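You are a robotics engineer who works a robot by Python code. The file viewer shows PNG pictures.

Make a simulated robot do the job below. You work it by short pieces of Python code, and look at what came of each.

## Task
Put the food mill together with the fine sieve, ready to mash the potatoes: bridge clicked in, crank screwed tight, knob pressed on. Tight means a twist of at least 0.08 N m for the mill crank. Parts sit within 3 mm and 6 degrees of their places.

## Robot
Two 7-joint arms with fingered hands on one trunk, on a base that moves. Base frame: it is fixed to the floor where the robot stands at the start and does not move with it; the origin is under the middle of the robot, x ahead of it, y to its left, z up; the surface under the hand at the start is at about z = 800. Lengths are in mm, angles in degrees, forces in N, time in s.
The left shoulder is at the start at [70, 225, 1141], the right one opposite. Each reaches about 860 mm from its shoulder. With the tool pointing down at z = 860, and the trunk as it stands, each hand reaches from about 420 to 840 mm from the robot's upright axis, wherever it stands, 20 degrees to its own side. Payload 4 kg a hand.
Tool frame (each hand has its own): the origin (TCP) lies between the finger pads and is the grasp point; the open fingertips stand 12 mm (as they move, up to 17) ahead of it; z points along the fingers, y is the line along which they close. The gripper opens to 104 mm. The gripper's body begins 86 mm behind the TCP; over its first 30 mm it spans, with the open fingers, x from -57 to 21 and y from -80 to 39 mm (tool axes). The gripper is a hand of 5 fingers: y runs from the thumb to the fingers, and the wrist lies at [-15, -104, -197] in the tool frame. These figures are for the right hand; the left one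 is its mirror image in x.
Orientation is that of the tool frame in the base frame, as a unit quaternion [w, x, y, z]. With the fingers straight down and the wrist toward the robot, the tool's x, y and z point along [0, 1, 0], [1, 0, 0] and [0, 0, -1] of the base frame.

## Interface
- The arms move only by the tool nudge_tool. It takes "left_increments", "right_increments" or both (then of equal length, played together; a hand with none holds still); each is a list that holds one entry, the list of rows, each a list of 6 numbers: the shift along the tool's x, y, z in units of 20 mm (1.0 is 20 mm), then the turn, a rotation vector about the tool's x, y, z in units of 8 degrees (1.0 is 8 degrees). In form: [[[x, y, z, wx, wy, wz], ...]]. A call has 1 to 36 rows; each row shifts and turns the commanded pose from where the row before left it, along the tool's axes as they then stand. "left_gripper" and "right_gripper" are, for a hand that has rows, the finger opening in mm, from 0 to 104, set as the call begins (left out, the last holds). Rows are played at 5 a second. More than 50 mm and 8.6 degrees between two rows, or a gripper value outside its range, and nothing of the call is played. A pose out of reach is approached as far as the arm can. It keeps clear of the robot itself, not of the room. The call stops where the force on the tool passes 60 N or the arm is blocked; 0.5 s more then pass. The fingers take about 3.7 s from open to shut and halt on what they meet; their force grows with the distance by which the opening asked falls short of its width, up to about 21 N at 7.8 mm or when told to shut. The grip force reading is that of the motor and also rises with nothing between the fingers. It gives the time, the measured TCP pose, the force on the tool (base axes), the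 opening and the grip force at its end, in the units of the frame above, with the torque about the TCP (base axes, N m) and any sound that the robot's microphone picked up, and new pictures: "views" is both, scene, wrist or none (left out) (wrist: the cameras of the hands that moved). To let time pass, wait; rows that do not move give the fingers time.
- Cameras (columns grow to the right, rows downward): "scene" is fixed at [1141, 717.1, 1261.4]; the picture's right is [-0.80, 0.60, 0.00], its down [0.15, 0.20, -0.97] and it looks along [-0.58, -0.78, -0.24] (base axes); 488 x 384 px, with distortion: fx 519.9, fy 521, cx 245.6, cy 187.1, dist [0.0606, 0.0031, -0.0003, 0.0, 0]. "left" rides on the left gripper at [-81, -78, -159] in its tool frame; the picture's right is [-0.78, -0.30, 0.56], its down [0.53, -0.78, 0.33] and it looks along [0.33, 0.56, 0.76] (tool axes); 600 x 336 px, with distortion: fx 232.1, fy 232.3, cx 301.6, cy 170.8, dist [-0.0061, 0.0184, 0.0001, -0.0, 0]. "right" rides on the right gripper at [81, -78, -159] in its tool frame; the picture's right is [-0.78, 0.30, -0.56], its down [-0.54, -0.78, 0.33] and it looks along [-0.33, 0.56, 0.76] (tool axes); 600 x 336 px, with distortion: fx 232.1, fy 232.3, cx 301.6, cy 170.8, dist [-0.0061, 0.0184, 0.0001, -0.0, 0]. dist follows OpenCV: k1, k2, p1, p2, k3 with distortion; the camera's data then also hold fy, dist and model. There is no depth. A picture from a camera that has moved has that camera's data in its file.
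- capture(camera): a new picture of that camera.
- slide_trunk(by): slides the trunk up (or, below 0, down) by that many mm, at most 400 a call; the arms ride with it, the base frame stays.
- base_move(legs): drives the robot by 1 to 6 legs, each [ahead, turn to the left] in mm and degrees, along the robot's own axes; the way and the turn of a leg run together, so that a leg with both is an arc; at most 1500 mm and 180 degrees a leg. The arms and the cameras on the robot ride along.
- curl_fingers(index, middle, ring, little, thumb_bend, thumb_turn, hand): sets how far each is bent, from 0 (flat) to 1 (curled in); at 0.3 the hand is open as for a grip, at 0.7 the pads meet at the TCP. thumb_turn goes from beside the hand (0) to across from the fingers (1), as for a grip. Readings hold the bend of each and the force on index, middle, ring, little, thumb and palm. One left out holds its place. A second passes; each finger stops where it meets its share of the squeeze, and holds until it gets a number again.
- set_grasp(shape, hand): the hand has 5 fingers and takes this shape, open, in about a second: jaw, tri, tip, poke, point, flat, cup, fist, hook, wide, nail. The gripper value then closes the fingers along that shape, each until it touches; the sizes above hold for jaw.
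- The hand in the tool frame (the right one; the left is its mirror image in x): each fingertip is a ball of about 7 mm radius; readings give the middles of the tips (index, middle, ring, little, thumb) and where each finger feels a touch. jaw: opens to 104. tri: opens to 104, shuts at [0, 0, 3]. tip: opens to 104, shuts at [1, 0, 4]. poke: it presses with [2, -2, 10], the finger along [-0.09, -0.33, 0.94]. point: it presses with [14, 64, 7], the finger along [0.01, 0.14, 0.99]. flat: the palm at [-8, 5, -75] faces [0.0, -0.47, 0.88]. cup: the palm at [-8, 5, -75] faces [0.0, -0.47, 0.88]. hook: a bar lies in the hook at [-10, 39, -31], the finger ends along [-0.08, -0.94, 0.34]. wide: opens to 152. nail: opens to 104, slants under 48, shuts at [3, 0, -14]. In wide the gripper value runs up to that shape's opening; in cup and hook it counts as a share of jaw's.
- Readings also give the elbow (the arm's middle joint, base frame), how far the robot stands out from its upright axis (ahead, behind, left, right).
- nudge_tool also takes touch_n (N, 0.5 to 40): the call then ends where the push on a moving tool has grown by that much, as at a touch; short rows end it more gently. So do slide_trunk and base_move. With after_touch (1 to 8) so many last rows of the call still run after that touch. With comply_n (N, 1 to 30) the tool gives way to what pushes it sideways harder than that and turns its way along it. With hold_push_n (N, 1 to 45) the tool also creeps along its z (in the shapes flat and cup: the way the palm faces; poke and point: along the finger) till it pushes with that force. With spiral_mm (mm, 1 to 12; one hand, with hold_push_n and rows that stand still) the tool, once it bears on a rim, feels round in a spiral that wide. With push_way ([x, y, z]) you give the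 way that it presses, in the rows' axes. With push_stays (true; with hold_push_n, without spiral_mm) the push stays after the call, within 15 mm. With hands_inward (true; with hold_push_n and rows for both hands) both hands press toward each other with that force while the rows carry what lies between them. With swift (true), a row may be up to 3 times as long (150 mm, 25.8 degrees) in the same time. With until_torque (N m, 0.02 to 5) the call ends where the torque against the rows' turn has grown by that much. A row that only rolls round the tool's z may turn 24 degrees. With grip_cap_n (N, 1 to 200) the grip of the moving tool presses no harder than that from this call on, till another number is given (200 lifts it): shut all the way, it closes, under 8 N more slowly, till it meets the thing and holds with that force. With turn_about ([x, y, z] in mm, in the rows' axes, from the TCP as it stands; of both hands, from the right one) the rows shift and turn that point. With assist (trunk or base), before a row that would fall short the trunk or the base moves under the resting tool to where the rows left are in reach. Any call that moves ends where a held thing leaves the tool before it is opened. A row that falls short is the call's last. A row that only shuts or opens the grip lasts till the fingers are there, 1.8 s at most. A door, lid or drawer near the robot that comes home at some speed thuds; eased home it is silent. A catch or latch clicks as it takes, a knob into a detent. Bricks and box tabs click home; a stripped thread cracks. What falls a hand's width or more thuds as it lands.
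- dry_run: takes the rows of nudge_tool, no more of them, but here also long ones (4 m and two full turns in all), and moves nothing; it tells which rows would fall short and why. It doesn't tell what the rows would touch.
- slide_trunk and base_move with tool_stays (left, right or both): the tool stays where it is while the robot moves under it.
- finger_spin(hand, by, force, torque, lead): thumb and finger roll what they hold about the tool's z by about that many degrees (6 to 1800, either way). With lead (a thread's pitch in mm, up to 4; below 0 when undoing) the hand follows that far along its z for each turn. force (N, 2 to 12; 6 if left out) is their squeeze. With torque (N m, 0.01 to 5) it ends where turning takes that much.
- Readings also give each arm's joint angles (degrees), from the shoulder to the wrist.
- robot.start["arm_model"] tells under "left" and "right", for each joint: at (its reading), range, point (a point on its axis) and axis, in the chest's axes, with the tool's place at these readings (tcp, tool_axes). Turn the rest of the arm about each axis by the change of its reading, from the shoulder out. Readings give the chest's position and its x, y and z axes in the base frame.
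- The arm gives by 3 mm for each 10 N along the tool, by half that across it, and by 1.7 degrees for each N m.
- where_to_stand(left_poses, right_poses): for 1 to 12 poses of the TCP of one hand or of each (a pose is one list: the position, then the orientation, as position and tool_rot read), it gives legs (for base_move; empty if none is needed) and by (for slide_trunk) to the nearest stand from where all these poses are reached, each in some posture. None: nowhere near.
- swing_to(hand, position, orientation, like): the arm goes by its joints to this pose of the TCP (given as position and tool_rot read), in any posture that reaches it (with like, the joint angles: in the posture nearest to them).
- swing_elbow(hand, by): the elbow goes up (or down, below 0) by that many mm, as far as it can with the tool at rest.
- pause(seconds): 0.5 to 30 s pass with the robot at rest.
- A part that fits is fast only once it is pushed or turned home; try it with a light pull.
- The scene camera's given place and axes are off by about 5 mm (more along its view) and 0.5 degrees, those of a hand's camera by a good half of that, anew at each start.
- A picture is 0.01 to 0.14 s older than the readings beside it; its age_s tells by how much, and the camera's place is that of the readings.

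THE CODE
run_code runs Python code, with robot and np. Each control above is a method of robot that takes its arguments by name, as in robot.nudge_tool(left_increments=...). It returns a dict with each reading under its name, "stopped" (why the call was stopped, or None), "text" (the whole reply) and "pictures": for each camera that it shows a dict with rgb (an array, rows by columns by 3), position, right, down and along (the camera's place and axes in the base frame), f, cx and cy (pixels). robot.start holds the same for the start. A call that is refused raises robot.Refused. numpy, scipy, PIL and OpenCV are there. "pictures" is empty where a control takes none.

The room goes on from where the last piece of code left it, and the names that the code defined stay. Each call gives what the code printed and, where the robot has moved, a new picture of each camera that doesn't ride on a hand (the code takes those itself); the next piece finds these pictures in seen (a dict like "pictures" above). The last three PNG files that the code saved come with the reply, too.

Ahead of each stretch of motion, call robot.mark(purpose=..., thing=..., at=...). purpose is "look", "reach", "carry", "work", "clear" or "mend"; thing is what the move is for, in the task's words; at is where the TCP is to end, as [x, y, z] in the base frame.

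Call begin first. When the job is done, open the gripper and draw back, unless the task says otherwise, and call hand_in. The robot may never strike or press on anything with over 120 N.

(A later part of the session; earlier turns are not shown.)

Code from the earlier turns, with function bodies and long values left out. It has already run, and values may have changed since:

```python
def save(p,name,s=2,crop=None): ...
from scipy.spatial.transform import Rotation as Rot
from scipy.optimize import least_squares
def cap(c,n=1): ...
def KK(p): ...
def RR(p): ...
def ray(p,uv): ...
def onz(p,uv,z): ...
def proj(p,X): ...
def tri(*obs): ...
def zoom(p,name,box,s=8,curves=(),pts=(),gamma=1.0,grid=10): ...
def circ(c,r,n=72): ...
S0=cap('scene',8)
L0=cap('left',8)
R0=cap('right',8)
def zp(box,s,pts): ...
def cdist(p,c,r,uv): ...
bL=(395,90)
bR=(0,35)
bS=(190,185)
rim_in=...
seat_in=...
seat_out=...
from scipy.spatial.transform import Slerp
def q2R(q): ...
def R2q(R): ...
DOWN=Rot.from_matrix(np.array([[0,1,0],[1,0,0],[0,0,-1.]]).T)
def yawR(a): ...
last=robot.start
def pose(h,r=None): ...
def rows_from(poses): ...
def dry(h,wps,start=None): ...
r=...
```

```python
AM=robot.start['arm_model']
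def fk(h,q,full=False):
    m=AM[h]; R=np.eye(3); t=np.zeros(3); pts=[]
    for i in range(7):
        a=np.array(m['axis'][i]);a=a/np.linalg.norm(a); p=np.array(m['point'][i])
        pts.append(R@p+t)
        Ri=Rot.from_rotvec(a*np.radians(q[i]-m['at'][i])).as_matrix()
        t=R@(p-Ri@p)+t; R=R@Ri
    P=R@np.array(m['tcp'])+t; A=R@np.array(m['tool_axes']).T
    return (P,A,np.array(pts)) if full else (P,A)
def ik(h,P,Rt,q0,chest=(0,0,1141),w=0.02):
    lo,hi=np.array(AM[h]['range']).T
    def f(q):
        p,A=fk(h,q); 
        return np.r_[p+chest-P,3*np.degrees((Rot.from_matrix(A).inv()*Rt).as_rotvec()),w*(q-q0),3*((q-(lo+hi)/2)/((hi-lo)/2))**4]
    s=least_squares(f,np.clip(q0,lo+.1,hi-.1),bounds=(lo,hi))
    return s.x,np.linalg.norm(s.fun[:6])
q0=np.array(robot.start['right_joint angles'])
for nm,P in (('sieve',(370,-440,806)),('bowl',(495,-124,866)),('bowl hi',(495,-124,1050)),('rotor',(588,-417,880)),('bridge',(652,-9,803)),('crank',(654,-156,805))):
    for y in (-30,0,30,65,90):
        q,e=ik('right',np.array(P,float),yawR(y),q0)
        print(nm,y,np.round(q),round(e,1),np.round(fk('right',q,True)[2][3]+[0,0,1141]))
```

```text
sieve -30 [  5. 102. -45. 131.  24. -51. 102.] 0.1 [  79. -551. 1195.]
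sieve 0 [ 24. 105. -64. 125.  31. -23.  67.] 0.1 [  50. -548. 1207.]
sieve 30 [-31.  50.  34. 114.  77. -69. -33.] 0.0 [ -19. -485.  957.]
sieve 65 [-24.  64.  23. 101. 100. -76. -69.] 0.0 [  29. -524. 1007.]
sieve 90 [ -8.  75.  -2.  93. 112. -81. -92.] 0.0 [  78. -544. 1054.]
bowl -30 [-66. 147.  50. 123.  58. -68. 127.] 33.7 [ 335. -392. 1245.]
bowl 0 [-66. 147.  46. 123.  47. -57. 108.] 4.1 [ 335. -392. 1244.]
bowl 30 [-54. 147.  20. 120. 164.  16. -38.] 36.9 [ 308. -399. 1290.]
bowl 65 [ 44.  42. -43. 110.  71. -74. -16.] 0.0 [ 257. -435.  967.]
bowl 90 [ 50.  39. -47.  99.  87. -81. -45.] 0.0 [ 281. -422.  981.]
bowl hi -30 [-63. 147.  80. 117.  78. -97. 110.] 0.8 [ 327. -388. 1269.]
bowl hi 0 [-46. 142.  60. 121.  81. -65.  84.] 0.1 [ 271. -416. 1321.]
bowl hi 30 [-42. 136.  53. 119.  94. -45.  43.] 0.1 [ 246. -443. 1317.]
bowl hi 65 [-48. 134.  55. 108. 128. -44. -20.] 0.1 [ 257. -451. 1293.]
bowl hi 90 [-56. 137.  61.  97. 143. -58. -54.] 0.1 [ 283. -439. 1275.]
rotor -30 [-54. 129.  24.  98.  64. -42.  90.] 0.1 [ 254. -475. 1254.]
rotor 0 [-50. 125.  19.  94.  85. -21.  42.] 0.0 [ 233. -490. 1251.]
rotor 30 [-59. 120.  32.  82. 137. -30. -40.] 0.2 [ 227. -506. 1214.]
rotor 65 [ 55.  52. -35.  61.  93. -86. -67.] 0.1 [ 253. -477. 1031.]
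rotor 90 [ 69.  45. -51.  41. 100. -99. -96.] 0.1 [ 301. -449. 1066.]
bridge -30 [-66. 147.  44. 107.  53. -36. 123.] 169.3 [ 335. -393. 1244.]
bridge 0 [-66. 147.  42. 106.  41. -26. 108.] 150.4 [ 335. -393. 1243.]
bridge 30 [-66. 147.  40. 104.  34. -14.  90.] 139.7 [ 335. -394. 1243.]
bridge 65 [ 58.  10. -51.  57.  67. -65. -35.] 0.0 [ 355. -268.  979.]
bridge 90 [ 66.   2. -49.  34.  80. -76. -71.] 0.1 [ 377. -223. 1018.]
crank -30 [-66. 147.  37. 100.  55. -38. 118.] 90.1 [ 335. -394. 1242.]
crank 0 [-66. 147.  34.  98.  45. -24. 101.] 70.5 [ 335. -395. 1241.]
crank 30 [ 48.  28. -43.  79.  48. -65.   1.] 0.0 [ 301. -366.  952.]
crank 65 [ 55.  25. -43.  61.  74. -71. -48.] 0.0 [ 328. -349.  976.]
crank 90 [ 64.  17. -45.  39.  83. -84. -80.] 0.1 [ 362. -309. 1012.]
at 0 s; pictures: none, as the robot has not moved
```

```python
CMD={h:pose(h,robot.start) for h in ('left','right')}
LOG=[]
def show(r,hs=('right',)):
    print('t',r.get('time_s'),'stopped:',r['stopped'])
    for h in hs:
        p,R=pose(h,r); e=(R*DOWN.inv()).as_euler('ZYX',degrees=True)
        print(' ',h,'pos',p,'yaw/pitch/roll',e,'F',r[h+'_contact_force'],'T',r[h+'_torque'],'w',r[h+'_gripper_width'],'gf',r[h+'_finger_force'],r[h+'_finger forces'])
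        print('   tips',r[h+'_fingertips'],'q',r[h+'_joint angles'])
    for k,v in r.items():
        if k not in robot.start.keys(): print('   ',k,':',v)
def plan(start,wps,v=42,w=7.5,n=None,blend=40):
    # polyline with rounded corners, eased in and out
    ps=[start]+[(np.array(p,float),R) for p,R in wps]
    cost=[max(np.linalg.norm(b[0]-a[0]),np.degrees((a[1].inv()*b[1]).magnitude())*v/w,1e-3) for a,b in zip(ps[:-1],ps[1:])]
    s=np.r_[0,np.cumsum(cost)]; L=s[-1]
    N=600; u=np.linspace(0,L,N)
    X=np.stack([np.interp(u,s,[p[0][i] for p in ps]) for i in range(3)],1)
    Q=Slerp(s,Rot.concatenate([p[1] for p in ps]))(np.clip(u,0,L)).as_quat()
    for i in range(1,N):
        if Q[i]@Q[i-1]<0: Q[i]*=-1
    Y=np.c_[X,Q]
    if len(ps)>2 and blend>0:
        k=int(min(blend,cost[0],cost[-1])/L*N)
        if k>1:
            Yp=np.r_[2*Y[0]-Y[k:0:-1],Y,2*Y[-1]-Y[-2:-k-2:-1]]
            ker=np.ones(2*k+1)/(2*k+1); Y=np.stack([np.convolve(Yp[:,i],ker,'valid') for i in range(7)],1)
    if n is None: n=max(2,int(np.ceil(L/v+2)))
    sp=np.minimum(1,np.minimum(np.arange(1,n+1),np.arange(n,0,-1))/3.); f=np.r_[0,np.cumsum(sp)]/sp.sum()
    Z=np.stack([np.interp(f*L,u,Y[:,i]) for i in range(7)],1)
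    return [(z[:3],Rot.from_quat(z[3:])) for z in Z]
def play(paths,quiet=False,**kw):
    global last
    a={h+'_increments':[rows_from(ps)] for h,ps in paths.items()}
    r=robot.nudge_tool(**a,**kw); last=r; LOG.append(r)
    for h,ps in paths.items():
        CMD[h]=ps[-1]
        if r['stopped'] or any(k in kw for k in ('hold_push_n','comply_n')): CMD[h]=pose(h,r)
    if not quiet: show(r,tuple(paths))
    return r
def go(h,wps,grip=None,v=42,w=7.5,n=None,blend=40,still=0,check=True,frm=None,**kw):
    ps=plan(frm or pose(h),wps,v,w,n,blend); ps+= [ps[-1]]*still
    if check:
        d=robot.dry_run(**{h+'_increments':[rows_from(ps)]})
        if 'every row is in reach' not in d['text']: print(d['text']); raise RuntimeError('reach')
    if grip is not None: kw[h+'_gripper']=grip
    return play({h:ps},**kw)
VIEWS=[]
def view(h,name,n=6):
    p=cap(h,n); p['hand']=h; p['tcp']=pose(h) if h!='scene' else None; p['name']=name; p['read']=last; VIEWS.append(p); return p
for p,h,nm in ((L0,'left','L0'),(R0,'right','R0')): p['hand']=h;p['tcp']=pose(h);p['name']=nm;p['read']=last
S0['hand']='scene';S0['name']='S0'
robot.mark(purpose='reach',thing='fine sieve',at=[370,-440,807])
last=robot.set_grasp(shape='tri',hand='right'); show(last)
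r=go('right',[((370,-440,860),yawR(0))],grip=44)
R1=view('right','R1'); zoom(R1,'a.png',(0,0,600,336),2,grid=50)
```

```text
t 0.9 stopped: None
  right pos [ 435.  -441.4 1218.1] yaw/pitch/roll [0. 0. 0.] F [0.8, 0.0, -0.6] T [0.02, 0.04, -0.04] w 102.1 gf 0.1 [0.0, 0.0, 0.0, 0.0, 0.1, 0.0]
   tips [[9.0, 58.7, 3.9], [-8.8, 59.1, 3.9], [-25.3, -8.9, -50.6], [-35.7, -10.3, -54.8], [0.4, -58.8, 1.4]] q [11.9, 112.9, 19.2, 99.8, 109.3, -79.4, 16.7]
t 3.9 stopped: None
  right pos [ 368.7 -441.4  858.5] yaw/pitch/roll [0. 0. 0.] F [0.6, -0.2, -0.2] T [0.01, 0.0, 0.01] w 44.5 gf 0.0 [0.0, 0.0, 0.0, 0.0, 0.1, 0.1]
   tips [[8.4, 29.5, 4.5], [-9.3, 29.4, 3.7], [-24.8, -7.3, -54.9], [-35.7, -8.9, -61.2], [-0.3, -29.6, 2.6]] q [-21.7, 39.2, 39.5, 128.5, 53.3, -84.2, 0.5]
    right joints allow a turn about the tool's z of : [60.0, -200.0]
at 4 s; pictures: scene, a.png
```

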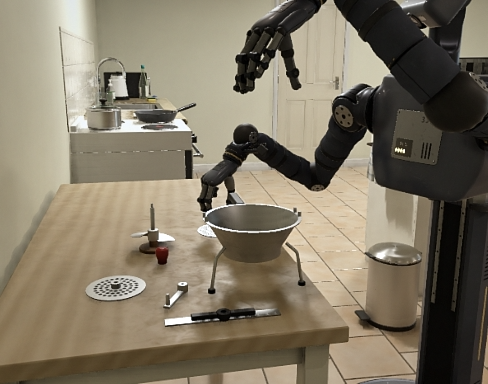

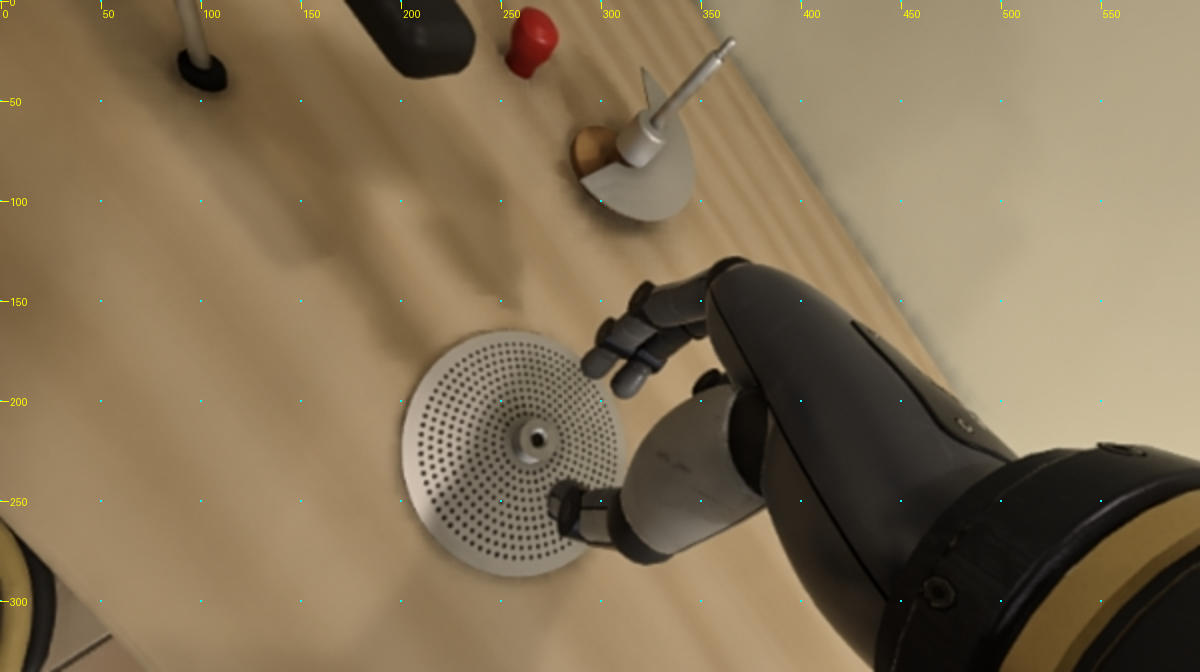

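```python
print(last['text'])
def tips(h,r=None):
    r=r or last; p,R=pose(h,r); return p+R.apply(np.array(r[h+'_fingertips']))
def ball(p,c,r):
    d=c-p['position'];d/=np.linalg.norm(d);a=np.cross(d,[0.3,0.1,1]);a/=np.linalg.norm(a);b=np.cross(d,a);t=np.linspace(0,2*np.pi,37)
    return c+r*(np.outer(np.cos(t),a)+np.outer(np.sin(t),b))
print({k:v for k,v in R1.items() if k not in('rgb','read')})
zoom(R1,'a.png',(195,150,335,295),9,curves=[ball(R1,t,7) for t in tips('right')[[0,1,4]]],gamma=.8)
zoom(R1,'b.png',(240,0,380,120),9,gamma=.8,pts=[(588.5,-417.7,907.3),(613.5,-322,825)])
```

```text
time_s: 3.9
left_position: [590.7, 41.9, 1224.2]
left_tool_rot: [0.0, 0.707, 0.707, 0.0]
left_contact_force: [-0.2, 0.1, -0.2]
left_torque: [0.01, -0.01, -0.02]
left_gripper_width: 103.6
left_finger_force: 0.1
left_shape: jaw
left_bend: [0.3, 0.3, 0.3, 0.3, 0.3, 0.97]
left_finger forces: [0.0, 0.0, 0.1, 0.1, 0.1, 0.1]
left_fingertips: [[-5.7, 57.8, 2.6], [11.2, 58.4, 4.4], [27.7, 59.9, 0.3], [42.5, 56.9, -19.3], [-0.3, -58.3, 2.1]]
left_joint angles: [98.2, 7.8, -46.4, 76.0, 48.6, -115.2, 47.1]
left_elbow: [393.0, 256.2, 1202.2]
right_position: [368.7, -441.4, 858.5]
right_tool_rot: [0.0, 0.707, 0.707, 0.0]
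right_contact_force: [0.6, -0.2, -0.2]
right_torque: [0.01, 0.0, 0.01]
right_gripper_width: 44.5
right_finger_force: 0.0
right_shape: tri
right_bend: [0.53, 0.53, 0.95, 0.96, 0.53, 1.0]
right_finger forces: [0.0, 0.0, 0.0, 0.0, 0.1, 0.1]
right_fingertips: [[8.4, 29.5, 4.5], [-9.3, 29.4, 3.7], [-24.8, -7.3, -54.9], [-35.7, -8.9, -61.2], [-0.3, -29.6, 2.6]]
right_joint angles: [-21.7, 39.2, 39.5, 128.5, 53.3, -84.2, 0.5]
right_elbow: [-7.7, -446.2, 905.3]
right joints allow a turn about the tool's z of: [60.0, -200.0]
trunk travel left (down, up): [-636.0, 304.0]
robot x, y, heading: [0.9, -1.5, 0.3]
stands out: [666.0, 270.0, 332.0, 520.0]
chest position: [-0.3, 0.3, 1143.1]
chest axes: [[1.0, 0.0, 0.0], [0.0, 1.0, 0.0001], [0.0, -0.0001, 1.0]]
{'position': array([ 291.3, -360.9, 1018.4]), 'right': array([ 0.3 , -0.78,  0.56]), 'down': array([-0.78, -0.53, -0.33]), 'along': array([ 0.56, -0.33, -0.76]), 'f': 232.1, 'cx': 301.6, 'cy': 170.8, 'fy': 232.3, 'dist': array([-0.01,  0.02,  0.  , -0.  ,  0.  ]), 'model': 'radial', 'age_s': 0.099, 'hand': 'right', 'tcp': (array([ 368.7, -441.4,  858.5]), Rotation.from_matrix(array([[ 0.,  1.,  0.],
                            [ 1.,  0.,  0.],
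                            [ 0.,  0., -1.]]))), 'name': 'R1'}
at 4 s; pictures: a.png, b.png
```

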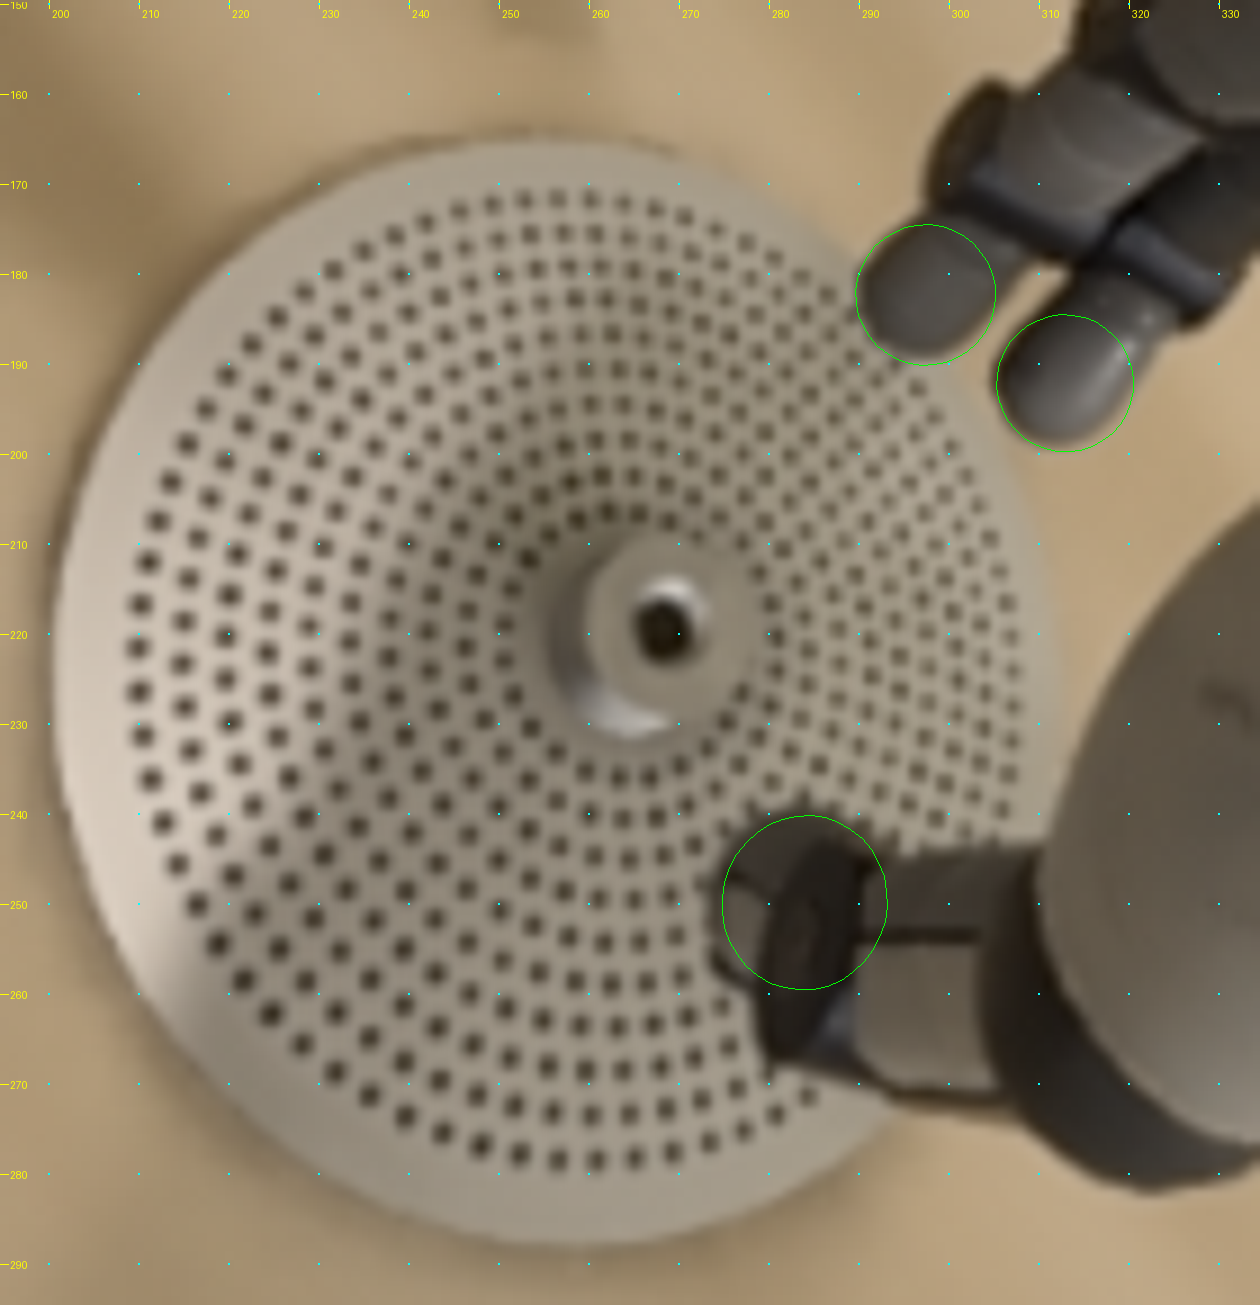

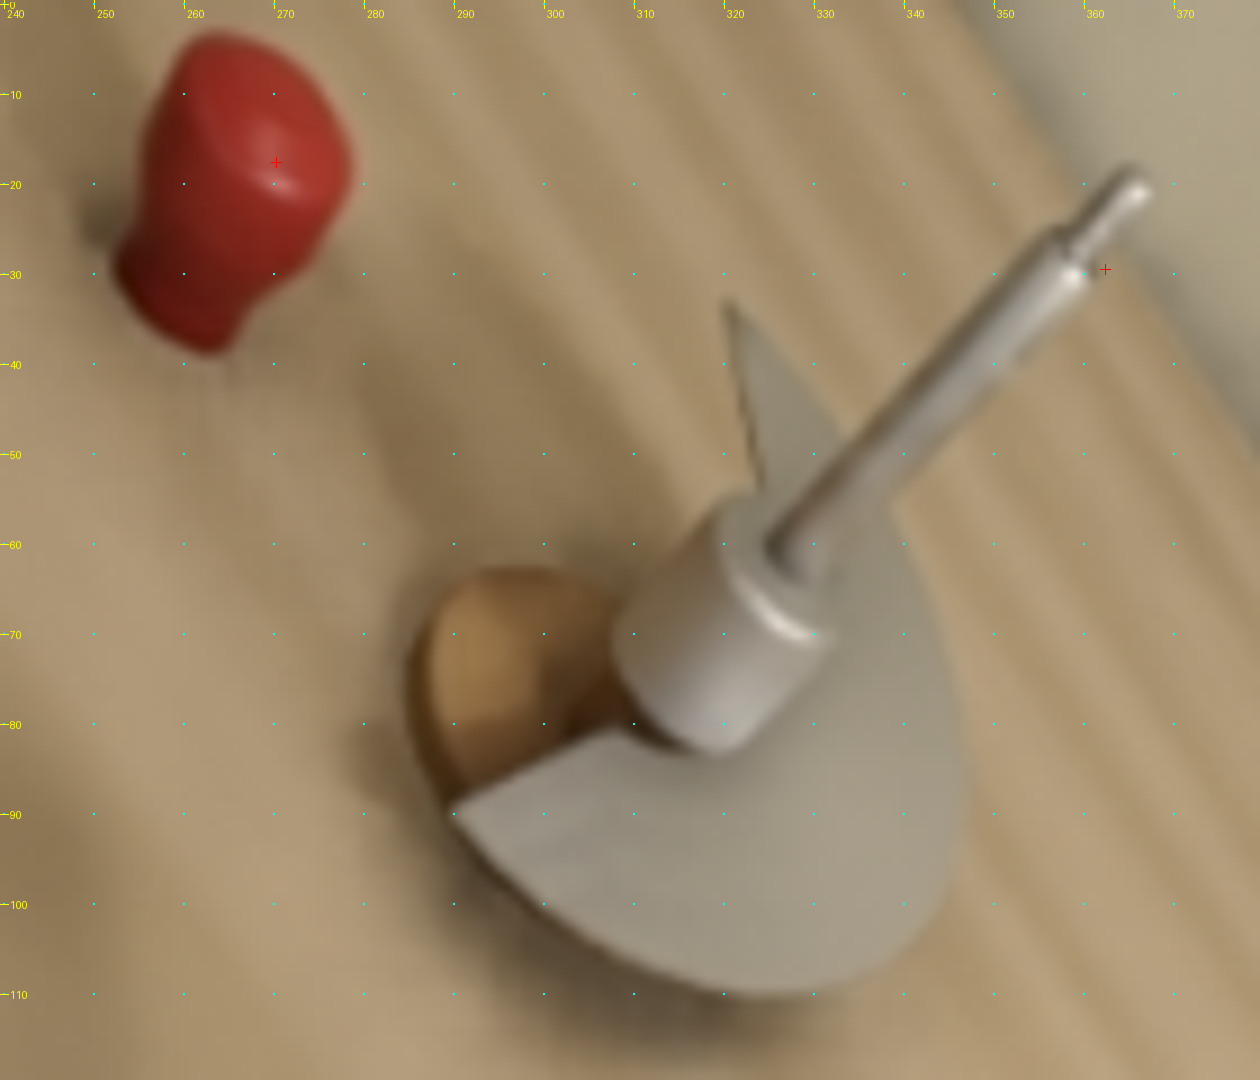

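```python
OBS={ 'coarse':[(S0,(115.3,281.7)),(L0,(489.3,119)),(R0,(194.4,102.7))],
'crankhub':[(S0,(182,283.3)),(L0,(479.8,180.3)),(R0,(130.2,105.1))],
'crankpin':[(S0,(167.1,293.3)),(L0,(438.5,169)),(R0,(127.8,74.5))],
'bra':[(S0,(163.8,318.8)),(L0,(413.6,171.8)),(R0,(117.2,60.6))],
'brb':[(S0,(164.4,325)),(L0,(403.5,173)),(R0,(111,52.3))],
'brc':[(S0,(280.3,313.2)),(L0,(415,268))],
'brd':[(S0,(277,307.6)),(L0,(427.8,268))],
'brhole':[(S0,(223,311)),(L0,(413.6,215.5))],
'knob':[(S0,(161.6,248)),(R0,(189.8,155.3)),(R1,(270,12.5))],
'rotortop':[(S0,(151.4,203.3)),(R0,(231.8,173.7)),(R1,(365.8,19.7))],
'rotorhub':[(S0,(152.6,229.3)),(R0,(223,182.5)),(R1,(326.6,62.3))],
'bladetip1':[(S0,(174.8,239.5)),(R0,(201,199.6)),(R1,(289.3,89.8))],
'bladetip2':[(R0,(222.8,160.8)),(R1,(320.4,32.6))],
'lug1':[(S0,(205.8,217)),(L0,(509,185.5)),(R0,(104,80.5))],
'lug2':[(S0,(203.5,212.8)),(L0,(540,182.5)),(R0,(116,96.5))],
'fine':[(R0,(175.8,280.1)),(R1,(268.8,218.7))],
}
def adj(p,c,v=np.zeros(6)):
    # c: camera mount error (camera axes), v: this view's pose error (base axes)
    q=dict(p); M=RR(p)
    q['position']=p['position']+M.T@c[:3]+v[:3]
    M2=Rot.from_rotvec(np.radians(c[3:])).as_matrix()@M@Rot.from_rotvec(np.radians(v[3:])).as_matrix().T
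    q['right'],q['down'],q['along']=M2; return q
CAMOFF={'right':np.array([81,-78,-159.]),'left':np.array([-81,-78,-159.])}
TIPOBS=[(R1,0,(297.2,181.5)),(R1,1,(312.7,191.3))]
def bundle(OBS,verbose=True):
    vs=[]
    for o in OBS.values():
        for p,uv in o:
            if p['name'] not in [v['name'] for v in vs]: vs.append(p)
    cams=['scene','left','right']; names=list(OBS); vi={v['name']:i for i,v in enumerate(vs)}
    x0=np.r_[np.zeros(18+6*len(vs)),np.concatenate([tri(*OBS[n])[0] for n in names])]
    def un(x):
        C={c:x[6*i:6*i+6] for i,c in enumerate(cams)}; V=x[18:18+6*len(vs)].reshape(-1,6); X=x[18+6*len(vs):].reshape(-1,3)
        return C,V,X,{v['name']:adj(v,C[v['hand']],V[i]) for i,v in enumerate(vs)}
    def f(x):
        C,V,X,A=un(x); r=[C['scene']/[3,3,6,.35,.35,.35],C['left']/[1.7,1.7,3,.2,.2,.2],C['right']/[1.7,1.7,3,.2,.2,.2]]
        for i,v in enumerate(vs): r.append(V[i]/([.7,.7,.7,.08,.08,.08] if v['hand']!='scene' else [.01]*3+[.001]*3))
        for n,Xn in zip(names,X):
            for p,uv in OBS[n]: r.append((proj(A[p['name']],Xn)[0]-uv)/.4)
        for p,i,uv in TIPOBS:
            h=p['hand']; t=p['position']+p['tcp'][1].apply(np.array(p['read'][h+'_fingertips'][i])-CAMOFF[h])
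            r.append((proj(adj(p,C[h]),t)[0]-uv)/.8)
        return np.concatenate(r)
    s=least_squares(f,x0,loss='soft_l1',f_scale=2)
    C,V,X,A=un(s.x); sd=np.sqrt(np.diag(np.linalg.inv(s.jac.T@s.jac)))[18+6*len(vs):].reshape(-1,3)
    if verbose:
        for c in cams: print(c,C[c])
        for i,v in enumerate(vs): print(v['name'],V[i])
        for n,Xn,e in zip(names,X,sd): print(n,Xn,'+-',e,[np.round(proj(A[p['name']],Xn)[0]-uv,1).tolist() for p,uv in OBS[n]])
    return C,dict(zip(names,X)),A
CAL,PT,A=bundle(OBS)
for nm,ob,x0 in (('rim',rim_in,[495,-125,930,100]),('seat_in',seat_in,[495,-125,860,52]),('seat_out',seat_out,[495,-125,860,62])):
    s=least_squares(lambda x:np.concatenate([cdist(A[p['name']],x[:3],x[3],uv) for p,uv in ob]),x0,diff_step=1e-4,loss='soft_l1',f_scale=.5)
    print(nm,s.x)
disc=[(R1,zp((195,150),9,[(540,138),(54,650),(580,1246),(1062,690),(200,290),(200,1060),(820,235)])),(R0,zp((120,140),7,[(420,762),(610,950),(320,1235),(128,1060)]))]
s=least_squares(lambda x:np.concatenate([cdist(A[p['name']],x[:3],x[3],uv) for p,uv in disc]),[370,-440,800,60],diff_step=1e-4);print('disc',s.x,s.fun)
for r in (robot.start,last): print(fk('right',r['right_joint angles'])[0]+r['chest position'],r['right_position'])
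```

```text
scene [ 0.17 -1.09 -2.05 -0.45 -0.26  0.24]
left [ 1.97 -0.21 -0.29  0.01 -0.18  0.01]
right [ 1.41  0.48 -2.24 -0.16  0.1  -0.16]
S0 [ 0.  0.  0. -0.  0. -0.]
L0 [-0.07 -0.25 -0.14 -0.02  0.01 -0.01]
R0 [-0.03  0.64  0.33  0.06 -0.03  0.03]
R1 [ 0.1  -0.36 -0.25 -0.    0.01 -0.02]
coarse [ 754.39 -248.51  815.58] +- [2.16 1.62 2.37] [[-0.1, -0.1], [-0.1, 0.1], [0.0, 0.2]]
crankhub [ 649.47 -156.1   817.05] +- [1.94 1.51 2.35] [[-0.0, -0.1], [-0.1, 0.3], [0.2, -0.0]]
crankpin [ 707.72 -110.56  827.74] +- [2.03 1.56 2.3 ] [[0.1, 0.2], [0.4, -0.4], [-0.2, -0.3]]
bra [739.33 -65.68 804.05] +- [2.11 1.63 2.33] [[0.2, 0.0], [-0.1, 0.0], [0.2, -0.1]]
brb [749.29 -45.17 803.92] +- [2.13 1.66 2.33] [[0.0, -0.0], [-0.0, 0.1], [0.1, -0.1]]
brc [553.08  43.41 803.63] +- [2.   1.74 2.52] [[0.4, -0.0], [0.1, -0.4]]
brd [543.64  21.41 803.22] +- [1.96 1.69 2.54] [[-0.1, 0.0], [-0.0, 0.1]]
brhole [646.42 -11.55 813.54] +- [2.01 1.67 2.36] [[-0.2, -0.0], [-0.0, 0.2]]
knob [ 608.91 -319.62  835.32] +- [2.03 1.3  2.34] [[0.2, 0.2], [0.4, 0.2], [-0.1, -0.1]]
rotortop [ 584.   -413.15  920.02] +- [2.03 1.25 2.19] [[0.4, -0.4], [0.3, -0.7], [-0.2, 0.2]]
rotorhub [ 584.58 -413.15  852.  ] +- [2.03 1.31 2.36] [[-0.0, -0.1], [-0.1, -0.2], [0.0, 0.1]]
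bladetip1 [ 533.83 -393.19  819.09] +- [1.97 1.31 2.51] [[-0.0, 0.4], [-0.6, 0.1], [0.4, -0.1]]
bladetip2 [ 633.71 -387.02  850.41] +- [2.46 1.32 2.53] [[0.1, 0.0], [-0.0, -0.0]]
lug1 [ 593.19 -153.02  949.6 ] +- [1.7  1.39 2.09] [[-0.6, -0.0], [0.0, -0.2], [-0.5, 0.2]]
lug2 [ 580.1  -181.4   949.44] +- [1.67 1.38 2.09] [[-0.3, -0.0], [0.0, 0.1], [-0.1, -0.0]]
fine [ 370.53 -436.48  815.19] +- [1.77 1.63 3.76] [[0.1, 0.1], [-0.0, -0.0]]
rim [ 493.73 -125.3   940.74   98.15]
seat_in [ 493.89 -125.86  863.09   51.81]
seat_out [ 493.84 -125.39  869.08   59.88]
disc [ 370.37 -436.77  804.5    60.24] [ 0.11 -0.02  0.19 -0.02  0.04 -0.71 -0.61  0.54  0.08  0.54  0.62]
[ 433.16 -440.02 1218.59] [435.1, -441.4, 1218.1]
[ 368.2  -441.33  860.33] [368.7, -441.4, 858.5]
at 4 s; pictures: none, as the robot has not moved
```

```python
a=A['R1']; c0=np.array([370.4,-436.7])
def fit_zr(p,uv,c=c0,x0=(805,30)):
    s=least_squares(lambda x:cdist(p,[c[0],c[1],x[0]],x[1],uv),x0,diff_step=1e-4); return s.x,s.fun
b=(195,150)
print('outer ring',fit_zr(a,zp(b,9,[(558,199),(139,648),(598,1160),(1012,700),(253,345),(272,1014)]),x0=(805,53)))
print('inner ring',fit_zr(a,zp(b,9,[(637,513),(503,627),(656,776),(774,637),(549,540),(727,720),(535,735)]),x0=(805,15)))
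print('hub top',fit_zr(a,zp(b,9,[(585,620),(668,712),(752,620),(662,533),(610,685),(610,558)]),x0=(815,10)))
print('hub bottom',fit_zr(a,zp(b,9,[(547,645),(630,738),(572,710),(560,595),(668,728)]),x0=(805,10)))
print('hole',fit_zr(a,zp(b,9,[(668,577),(710,622),(632,620),(668,665)]),x0=(815,4)))
zoom(a,'a.png',(245,195,295,245),20,curves=[circ([370.4,-436.7,815],9),circ([370.4,-436.7,805],9)])
```

```text
outer ring (array([804.66,  52.48]), array([ 0.01, -0.1 ,  0.21, -0.06, -0.16,  0.06]))
inner ring (array([806.72,  15.23]), array([-1.04,  0.35, -0.21,  1.96, -0.56, -0.99,  0.69]))
hub top (array([815.62,   9.8 ]), array([ 0.26, -0.47,  0.07,  0.09,  0.05,  0.04]))
hub bottom (array([806.31,  10.5 ]), array([-0.09,  0.32,  0.34, -0.56, -0.04]))
hole (array([815.88,   4.71]), array([ 0.31, -0.17,  0.07, -0.23]))
at 4 s; pictures: a.png
```

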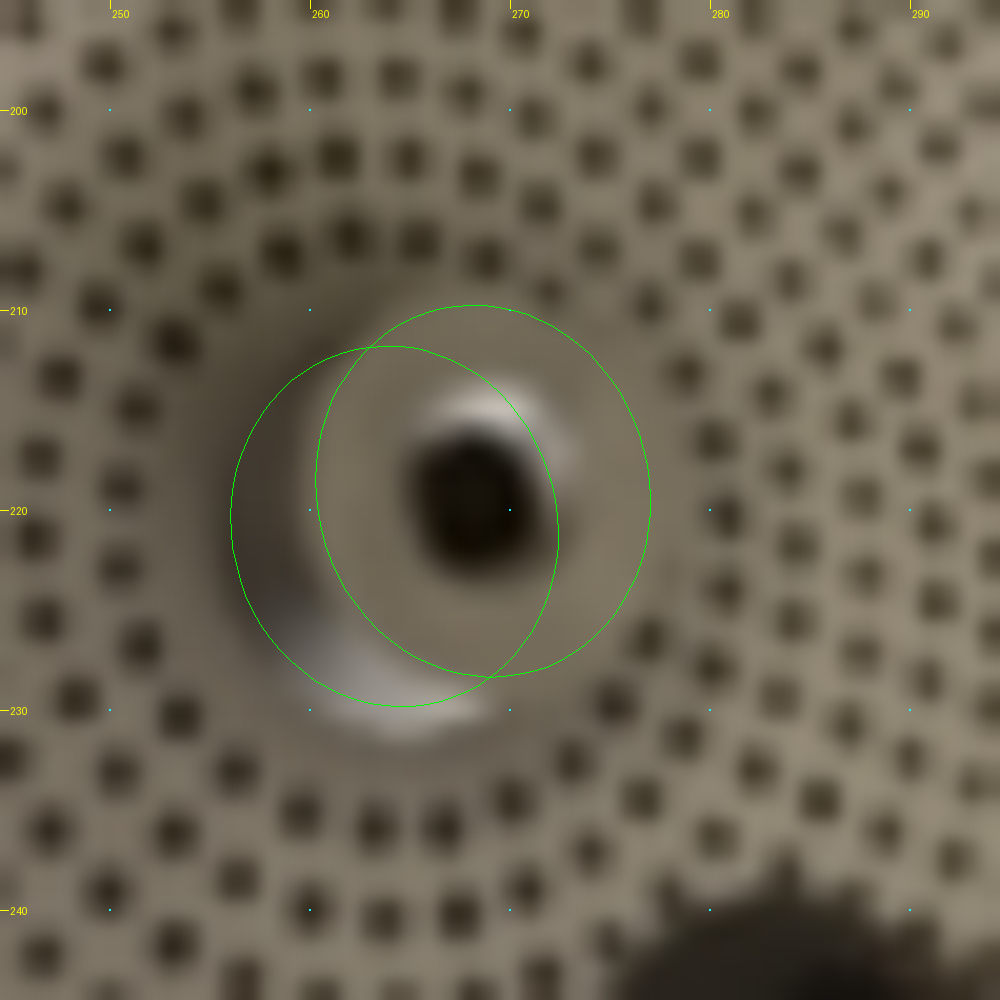

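```python
def rel(h,steps,grip=None,**kw):
    # steps: base-frame shifts (and optional turn about base z, degrees), one per row
    p,R=pose(h); ps=[(p,R)]
    for s in steps:
        p=p+np.array(s[:3],float)
        if len(s)>3: R=Rot.from_euler('z',s[3],degrees=True)*R
        ps.append((p,R))
    if grip is not None: kw[h+'_gripper']=grip
    return play({h:ps},**kw)
r=go('right',[((369.0,-436.2,824),yawR(0))],grip=34,n=3)
r=rel('right',[(0,0,-1.5)]*9+[(0,0,1.0)],touch_n=2,after_touch=1)
R2=view('right','R2'); zoom(adj(R2,CAL['right']),'a.png',(230,150,370,295),7,curves=[ball(R2,t,7) for t in tips('right')[[0,1,4]]]+[circ([370.4,-436.7,815.6],10)],gamma=.8)
print(R2['position']-R2['tcp'][1].apply(CAMOFF['right']))
```

```text
t 5.0 stopped: None
  right pos [ 368.8 -435.8  824.9] yaw/pitch/roll [0. 0. 0.] F [0.0, 0.6, 0.1] T [0.01, 0.02, -0.02] w 35.2 gf 0.1 [0.1, 0.0, 0.0, 0.1, 0.0, 0.0]
   tips [[10.0, 22.9, 4.1], [-9.1, 24.0, 3.5], [-24.1, -7.0, -56.0], [-36.0, -8.6, -60.9], [-0.3, -23.6, 1.7]] q [-23.2, 35.9, 35.8, 127.1, 49.3, -79.5, -1.4]
    right joints allow a turn about the tool's z of : [130.0, -200.0]
t 7.8 stopped: None
  right pos [ 370.8 -435.5  814.9] yaw/pitch/roll [0. 0. 0.] F [-0.6, 0.3, 0.4] T [0.03, -0.01, 0.03] w 34.5 gf 0.0 [0.0, 0.1, 0.1, 0.0, 0.0, 0.0]
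   tips [[8.7, 24.1, 4.1], [-8.6, 24.1, 4.3], [-24.8, -6.7, -57.9], [-35.2, -8.2, -62.5], [-0.3, -25.9, 2.7]] q [-23.5, 35.1, 34.9, 126.3, 48.3, -78.0, -2.1]
    right joints allow a turn about the tool's z of : [130.0, -200.0]
    a touch in row 9; it went on from row 10 : 
[ 371.1 -437.   815.8]
at 8 s; pictures: scene, a.png
```

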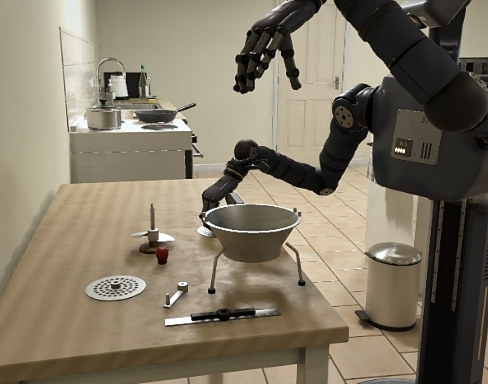

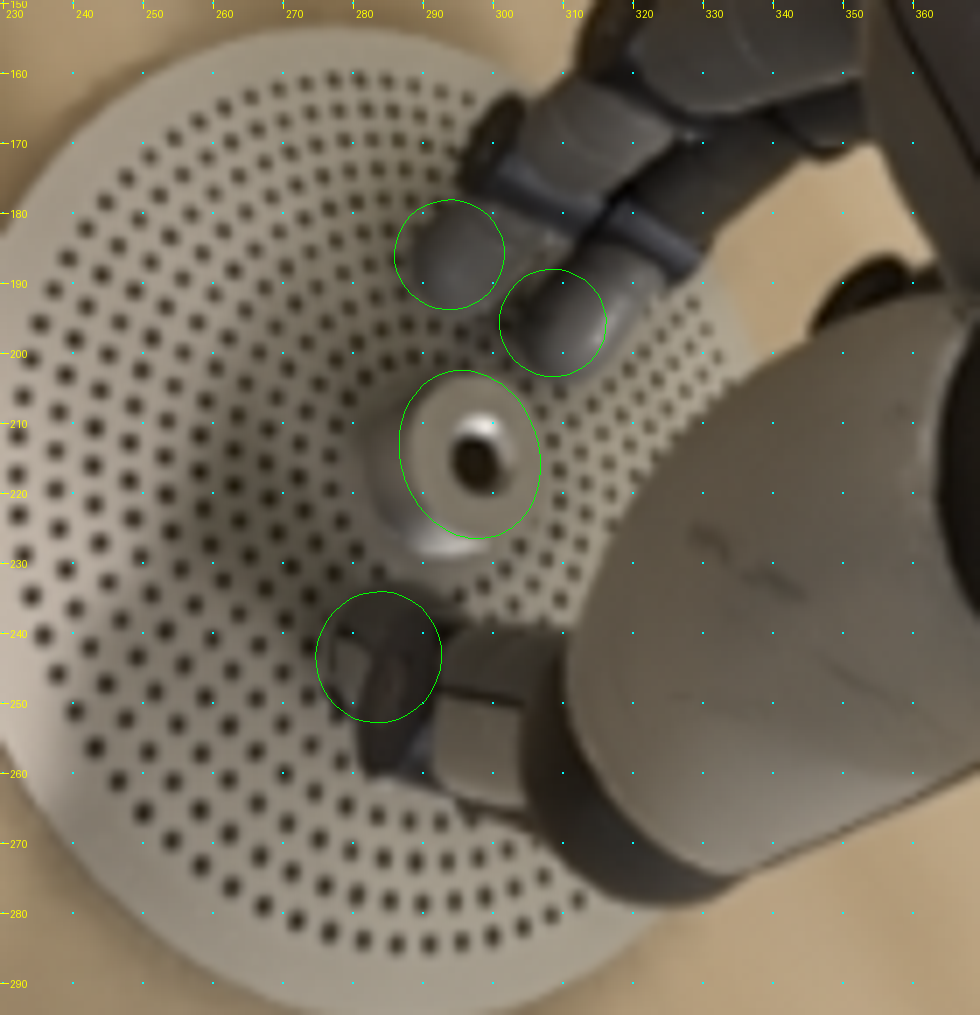

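```python
r=rel('right',[(-0.5,0,-0.6),(0,0,0),(0,0,0),(0,0,0)],grip=0,grip_cap_n=10)
R3=view('right','R3'); zoom(adj(R3,CAL['right']),'a.png',(220,145,370,305),6,gamma=.8)
print(R3['position']-R3['tcp'][1].apply(CAMOFF['right']))
```

```text
t 10.3 stopped: None
  right pos [ 368.7 -434.2  814.2] yaw/pitch/roll [0.16 0.   0.  ] F [0.0, 0.4, 0.0] T [-0.03, -0.04, 0.02] w 11.9 gf 8.3 [2.7, 4.7, 0.0, 0.1, 7.1, 0.1]
   tips [[9.0, 9.0, 3.8], [-8.9, 12.1, 4.1], [-25.7, -6.6, -65.1], [-36.2, -5.9, -69.4], [0.1, -15.5, 2.5]] q [-23.7, 35.0, 34.9, 126.4, 48.3, -78.0, -2.1]
    left_mean force : [0.36, -0.14, 0.01]
    right_mean force : [-0.2, -0.03, 0.41]
    right_touch : [[3.4, 6.2, 4.5], [-6.3, 7.7, 4.4], None, None, [0.3, -9.9, 3.1]]
    right joints allow a turn about the tool's z of : [130.0, -200.0]
[ 370.53 -435.88  815.2 ]
at 10 s; pictures: scene, a.png
```

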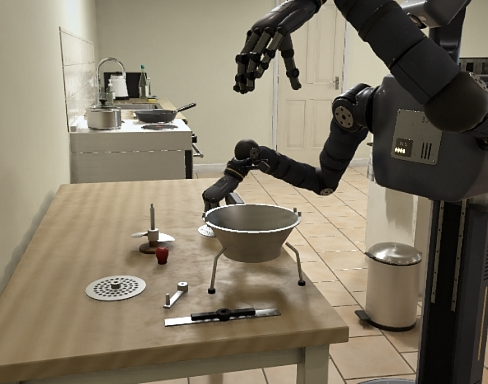

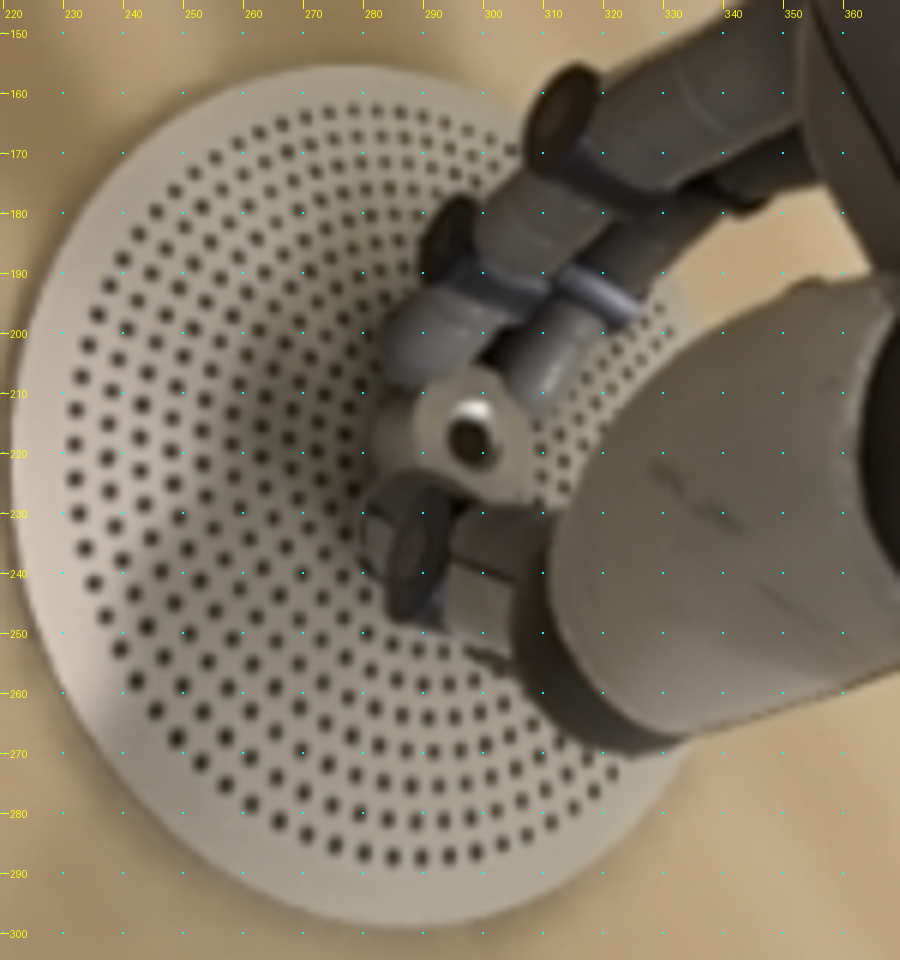

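```python
def est(h,p=None):
    # mean of the TCP reading and the camera-derived TCP
    p=p or robot.capture(camera=h)['pictures'][h]; P,R=pose(h)
    return (P+np.array(p['position'])-R.apply(CAMOFF[h]))/2,R
robot.mark(purpose='carry',thing='fine sieve',at=[494,-125,880])
st=(np.array([369.9,-435.6,814.7]),yawR(0))
r=go('right',[((370,-436,880),yawR(0)),((380,-410,1000),yawR(3)),((470,-180,1010),yawR(33)),((493.5,-124,985),yawR(40))],frm=st,v=38)
R4=view('right','R4'); L1=view('left','L1'); S1=view('scene','S1')
print(est('right',R4)[0],last['right_elbow'])
a=adj(R4,CAL['right'])
zoom(a,'a.png',(120,60,440,336),4,gamma=.8,curves=[circ([493.8,-125.4,940],98.1),circ([493.8,-125.4,868],60),circ([493.8,-125.4,862],52)],grid=20)
```

```text
t 11.7 stopped: stopped in row 5 (right hand): the held thing left the tool; the commanded pose is now the measured one
  right pos [ 374.6 -422.8  940.2] yaw/pitch/roll [ 1.3  -0.24 -0.08] F [0.1, 0.3, 1.3] T [0.0, 0.01, 0.0] w 0.0 gf 0.1 [0.1, 0.0, 0.0, 0.1, 0.1, 0.0]
   tips [[8.9, 4.2, 4.1], [-9.1, 4.5, 3.3], [-24.7, -8.2, -56.8], [-35.9, -7.9, -62.0], [-0.3, -9.1, 3.1]] q [-13.9, 49.2, 41.8, 132.9, 61.9, -94.8, 10.2]
    right joints allow a turn about the tool's z of : [70.0, -130.0]
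    stopped in row 5 (right hand) : the held thing left the tool; the commanded pose is now the measured one
[ 374.39 -422.82  941.22] [38.4, -484.0, 940.5]
at 12 s; pictures: scene, a.png
```

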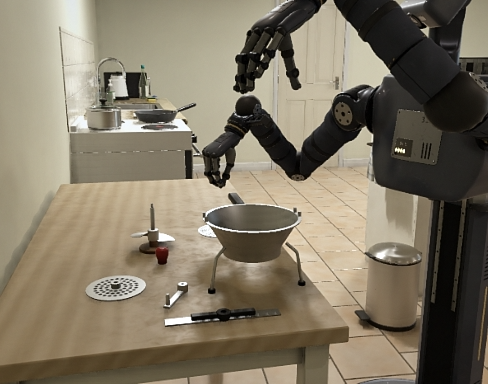

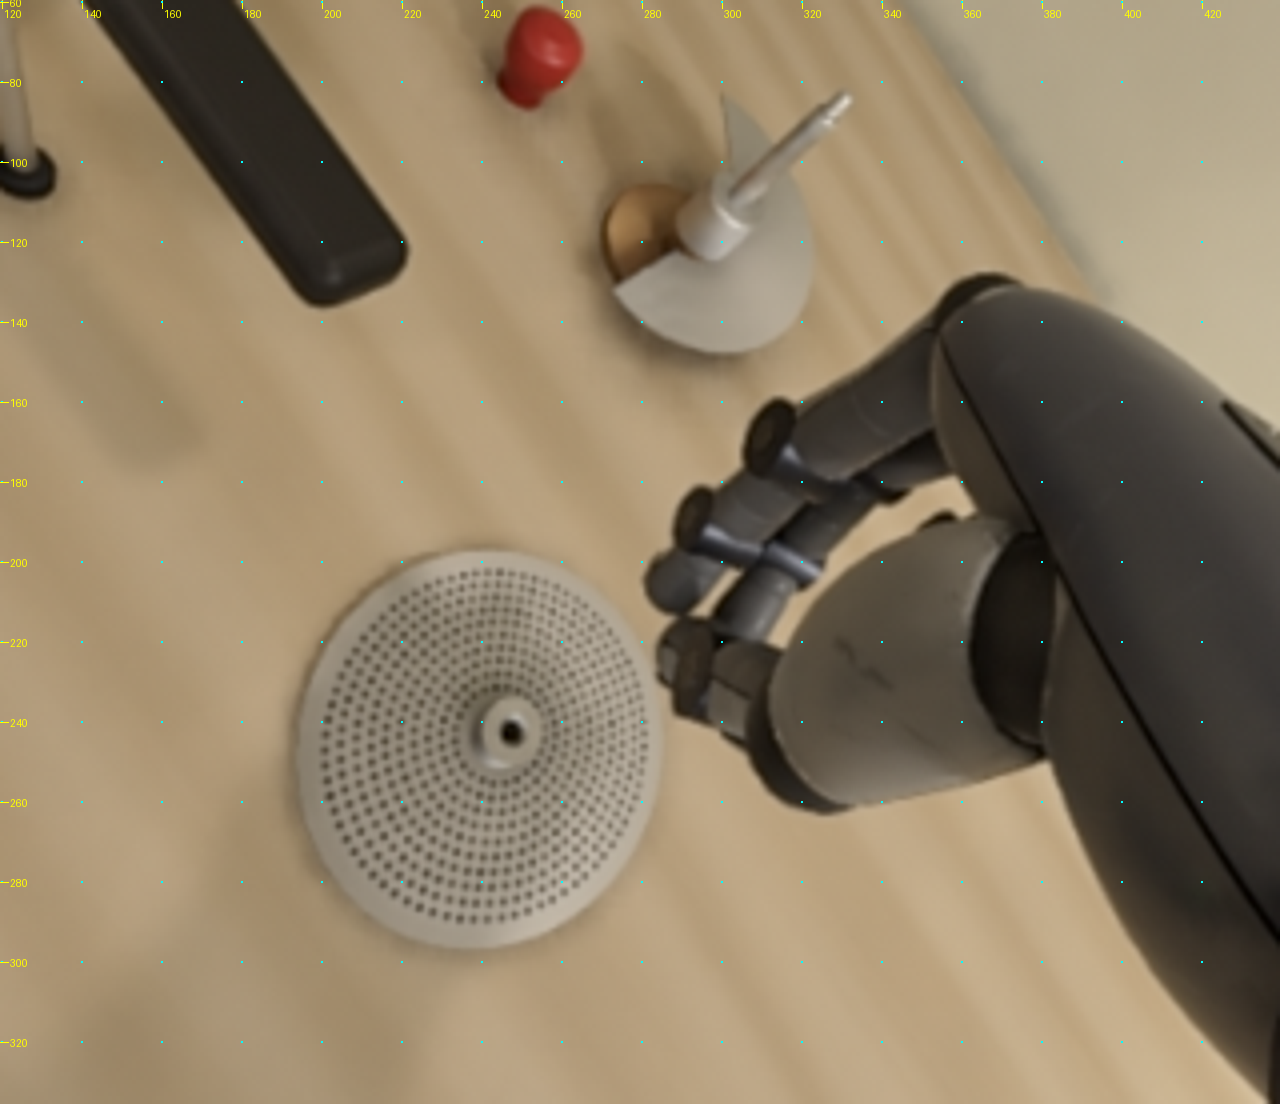

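```python
print([l for l in last['text'].split('\n') if not l.startswith('left_') and not l.startswith('right_')])
from scipy.ndimage import minimum_filter, gaussian_laplace
def dots(p,box):
    g=p['rgb'].mean(2); l=gaussian_laplace(g,1.1); m=(l==-minimum_filter(-l,3))&(l>3.0)
    ys,xs=np.nonzero(m); o=[]
    for y,x in zip(ys,xs):
        if box[0]<x<box[2] and box[1]<y<box[3]:
            dx=(l[y,x-1]-l[y,x+1])/(2*(l[y,x-1]-2*l[y,x]+l[y,x+1])); dy=(l[y-1,x]-l[y+1,x])/(2*(l[y-1,x]-2*l[y,x]+l[y+1,x])); o.append((x+dx,y+dy))
    return np.array(o)
a=adj(R1,CAL['right']); D=dots(a,(200,165,312,288)); X=np.array([onz(a,u,804.5) for u in D])
rr=np.hypot(X[:,0]-370.4,X[:,1]+436.6)
for r0 in np.arange(52.5,13,-4.17):
    m=abs(rr-r0)<1.6
    s=least_squares(lambda x:np.hypot(X[m,0]-x[0],X[m,1]-x[1])-x[2],[370,-436,r0],loss='cauchy',f_scale=.15); print(m.sum(),s.x)
print(onz(a,(268.8,218.7),804.5),a['position'])
def toolcam(p):
    # the camera in the tool frame
    h=p['hand']; R=p['tcp'][1]; q=dict(p); q['position']=CAMOFF[h].copy()
    for k in('right','down','along'): q[k]=DOWN.inv().apply({'right':R0,'left':L0}[h][k])
    return adj(q,CAL[h])
t=toolcam(R3)
for z in (-2,0,2,4,6): print(z,onz(t,(298.3,217.2),z))
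zoom(R3,'a.png',(270,185,330,245),18,gamma=.7)
zoom(S0,'b.png',(100,272,132,298),30)
zoom(R4,'c.png',(0,0,360,280),4,grid=20,gamma=.8)
```

```text
['time_s: 11.7', "right joints allow a turn about the tool's z of: [70.0, -130.0]", 'trunk travel left (down, up): [-637.0, 303.0]', 'robot x, y, heading: [0.9, -1.5, 0.3]', 'stands out: [667.0, 270.0, 333.0, 558.0]', 'chest position: [0.1, 0.4, 1143.1]', 'chest axes: [[1.0, 0.0, -0.0003], [0.0, 1.0, -0.0001], [0.0003, 0.0001, 1.0]]', 'stopped in row 5 (right hand): the held thing left the tool; the commanded pose is now the measured one']
69 [ 370.58 -436.68   52.8 ]
63 [ 370.48 -436.63   48.49]
61 [ 370.48 -436.63   44.31]
55 [ 370.5  -436.62   40.12]
49 [ 370.47 -436.6    35.91]
44 [ 370.49 -436.61   31.72]
39 [ 370.5  -436.64   27.53]
35 [ 370.47 -436.58   23.29]
30 [ 370.42 -436.55   19.08]
20 [ 370.49 -436.63   14.86]
[ 374.75 -440.09  804.5 ] [ 290.1  -361.5  1020.73]
-2 [-0.83 -3.54 -2.  ]
0 [-1.85 -2.59  0.  ]
2 [-2.87 -1.64  2.  ]
4 [-3.89 -0.69  4.  ]
6 [-4.91  0.26  6.  ]
at 12 s; pictures: a.png, b.png, c.png
```

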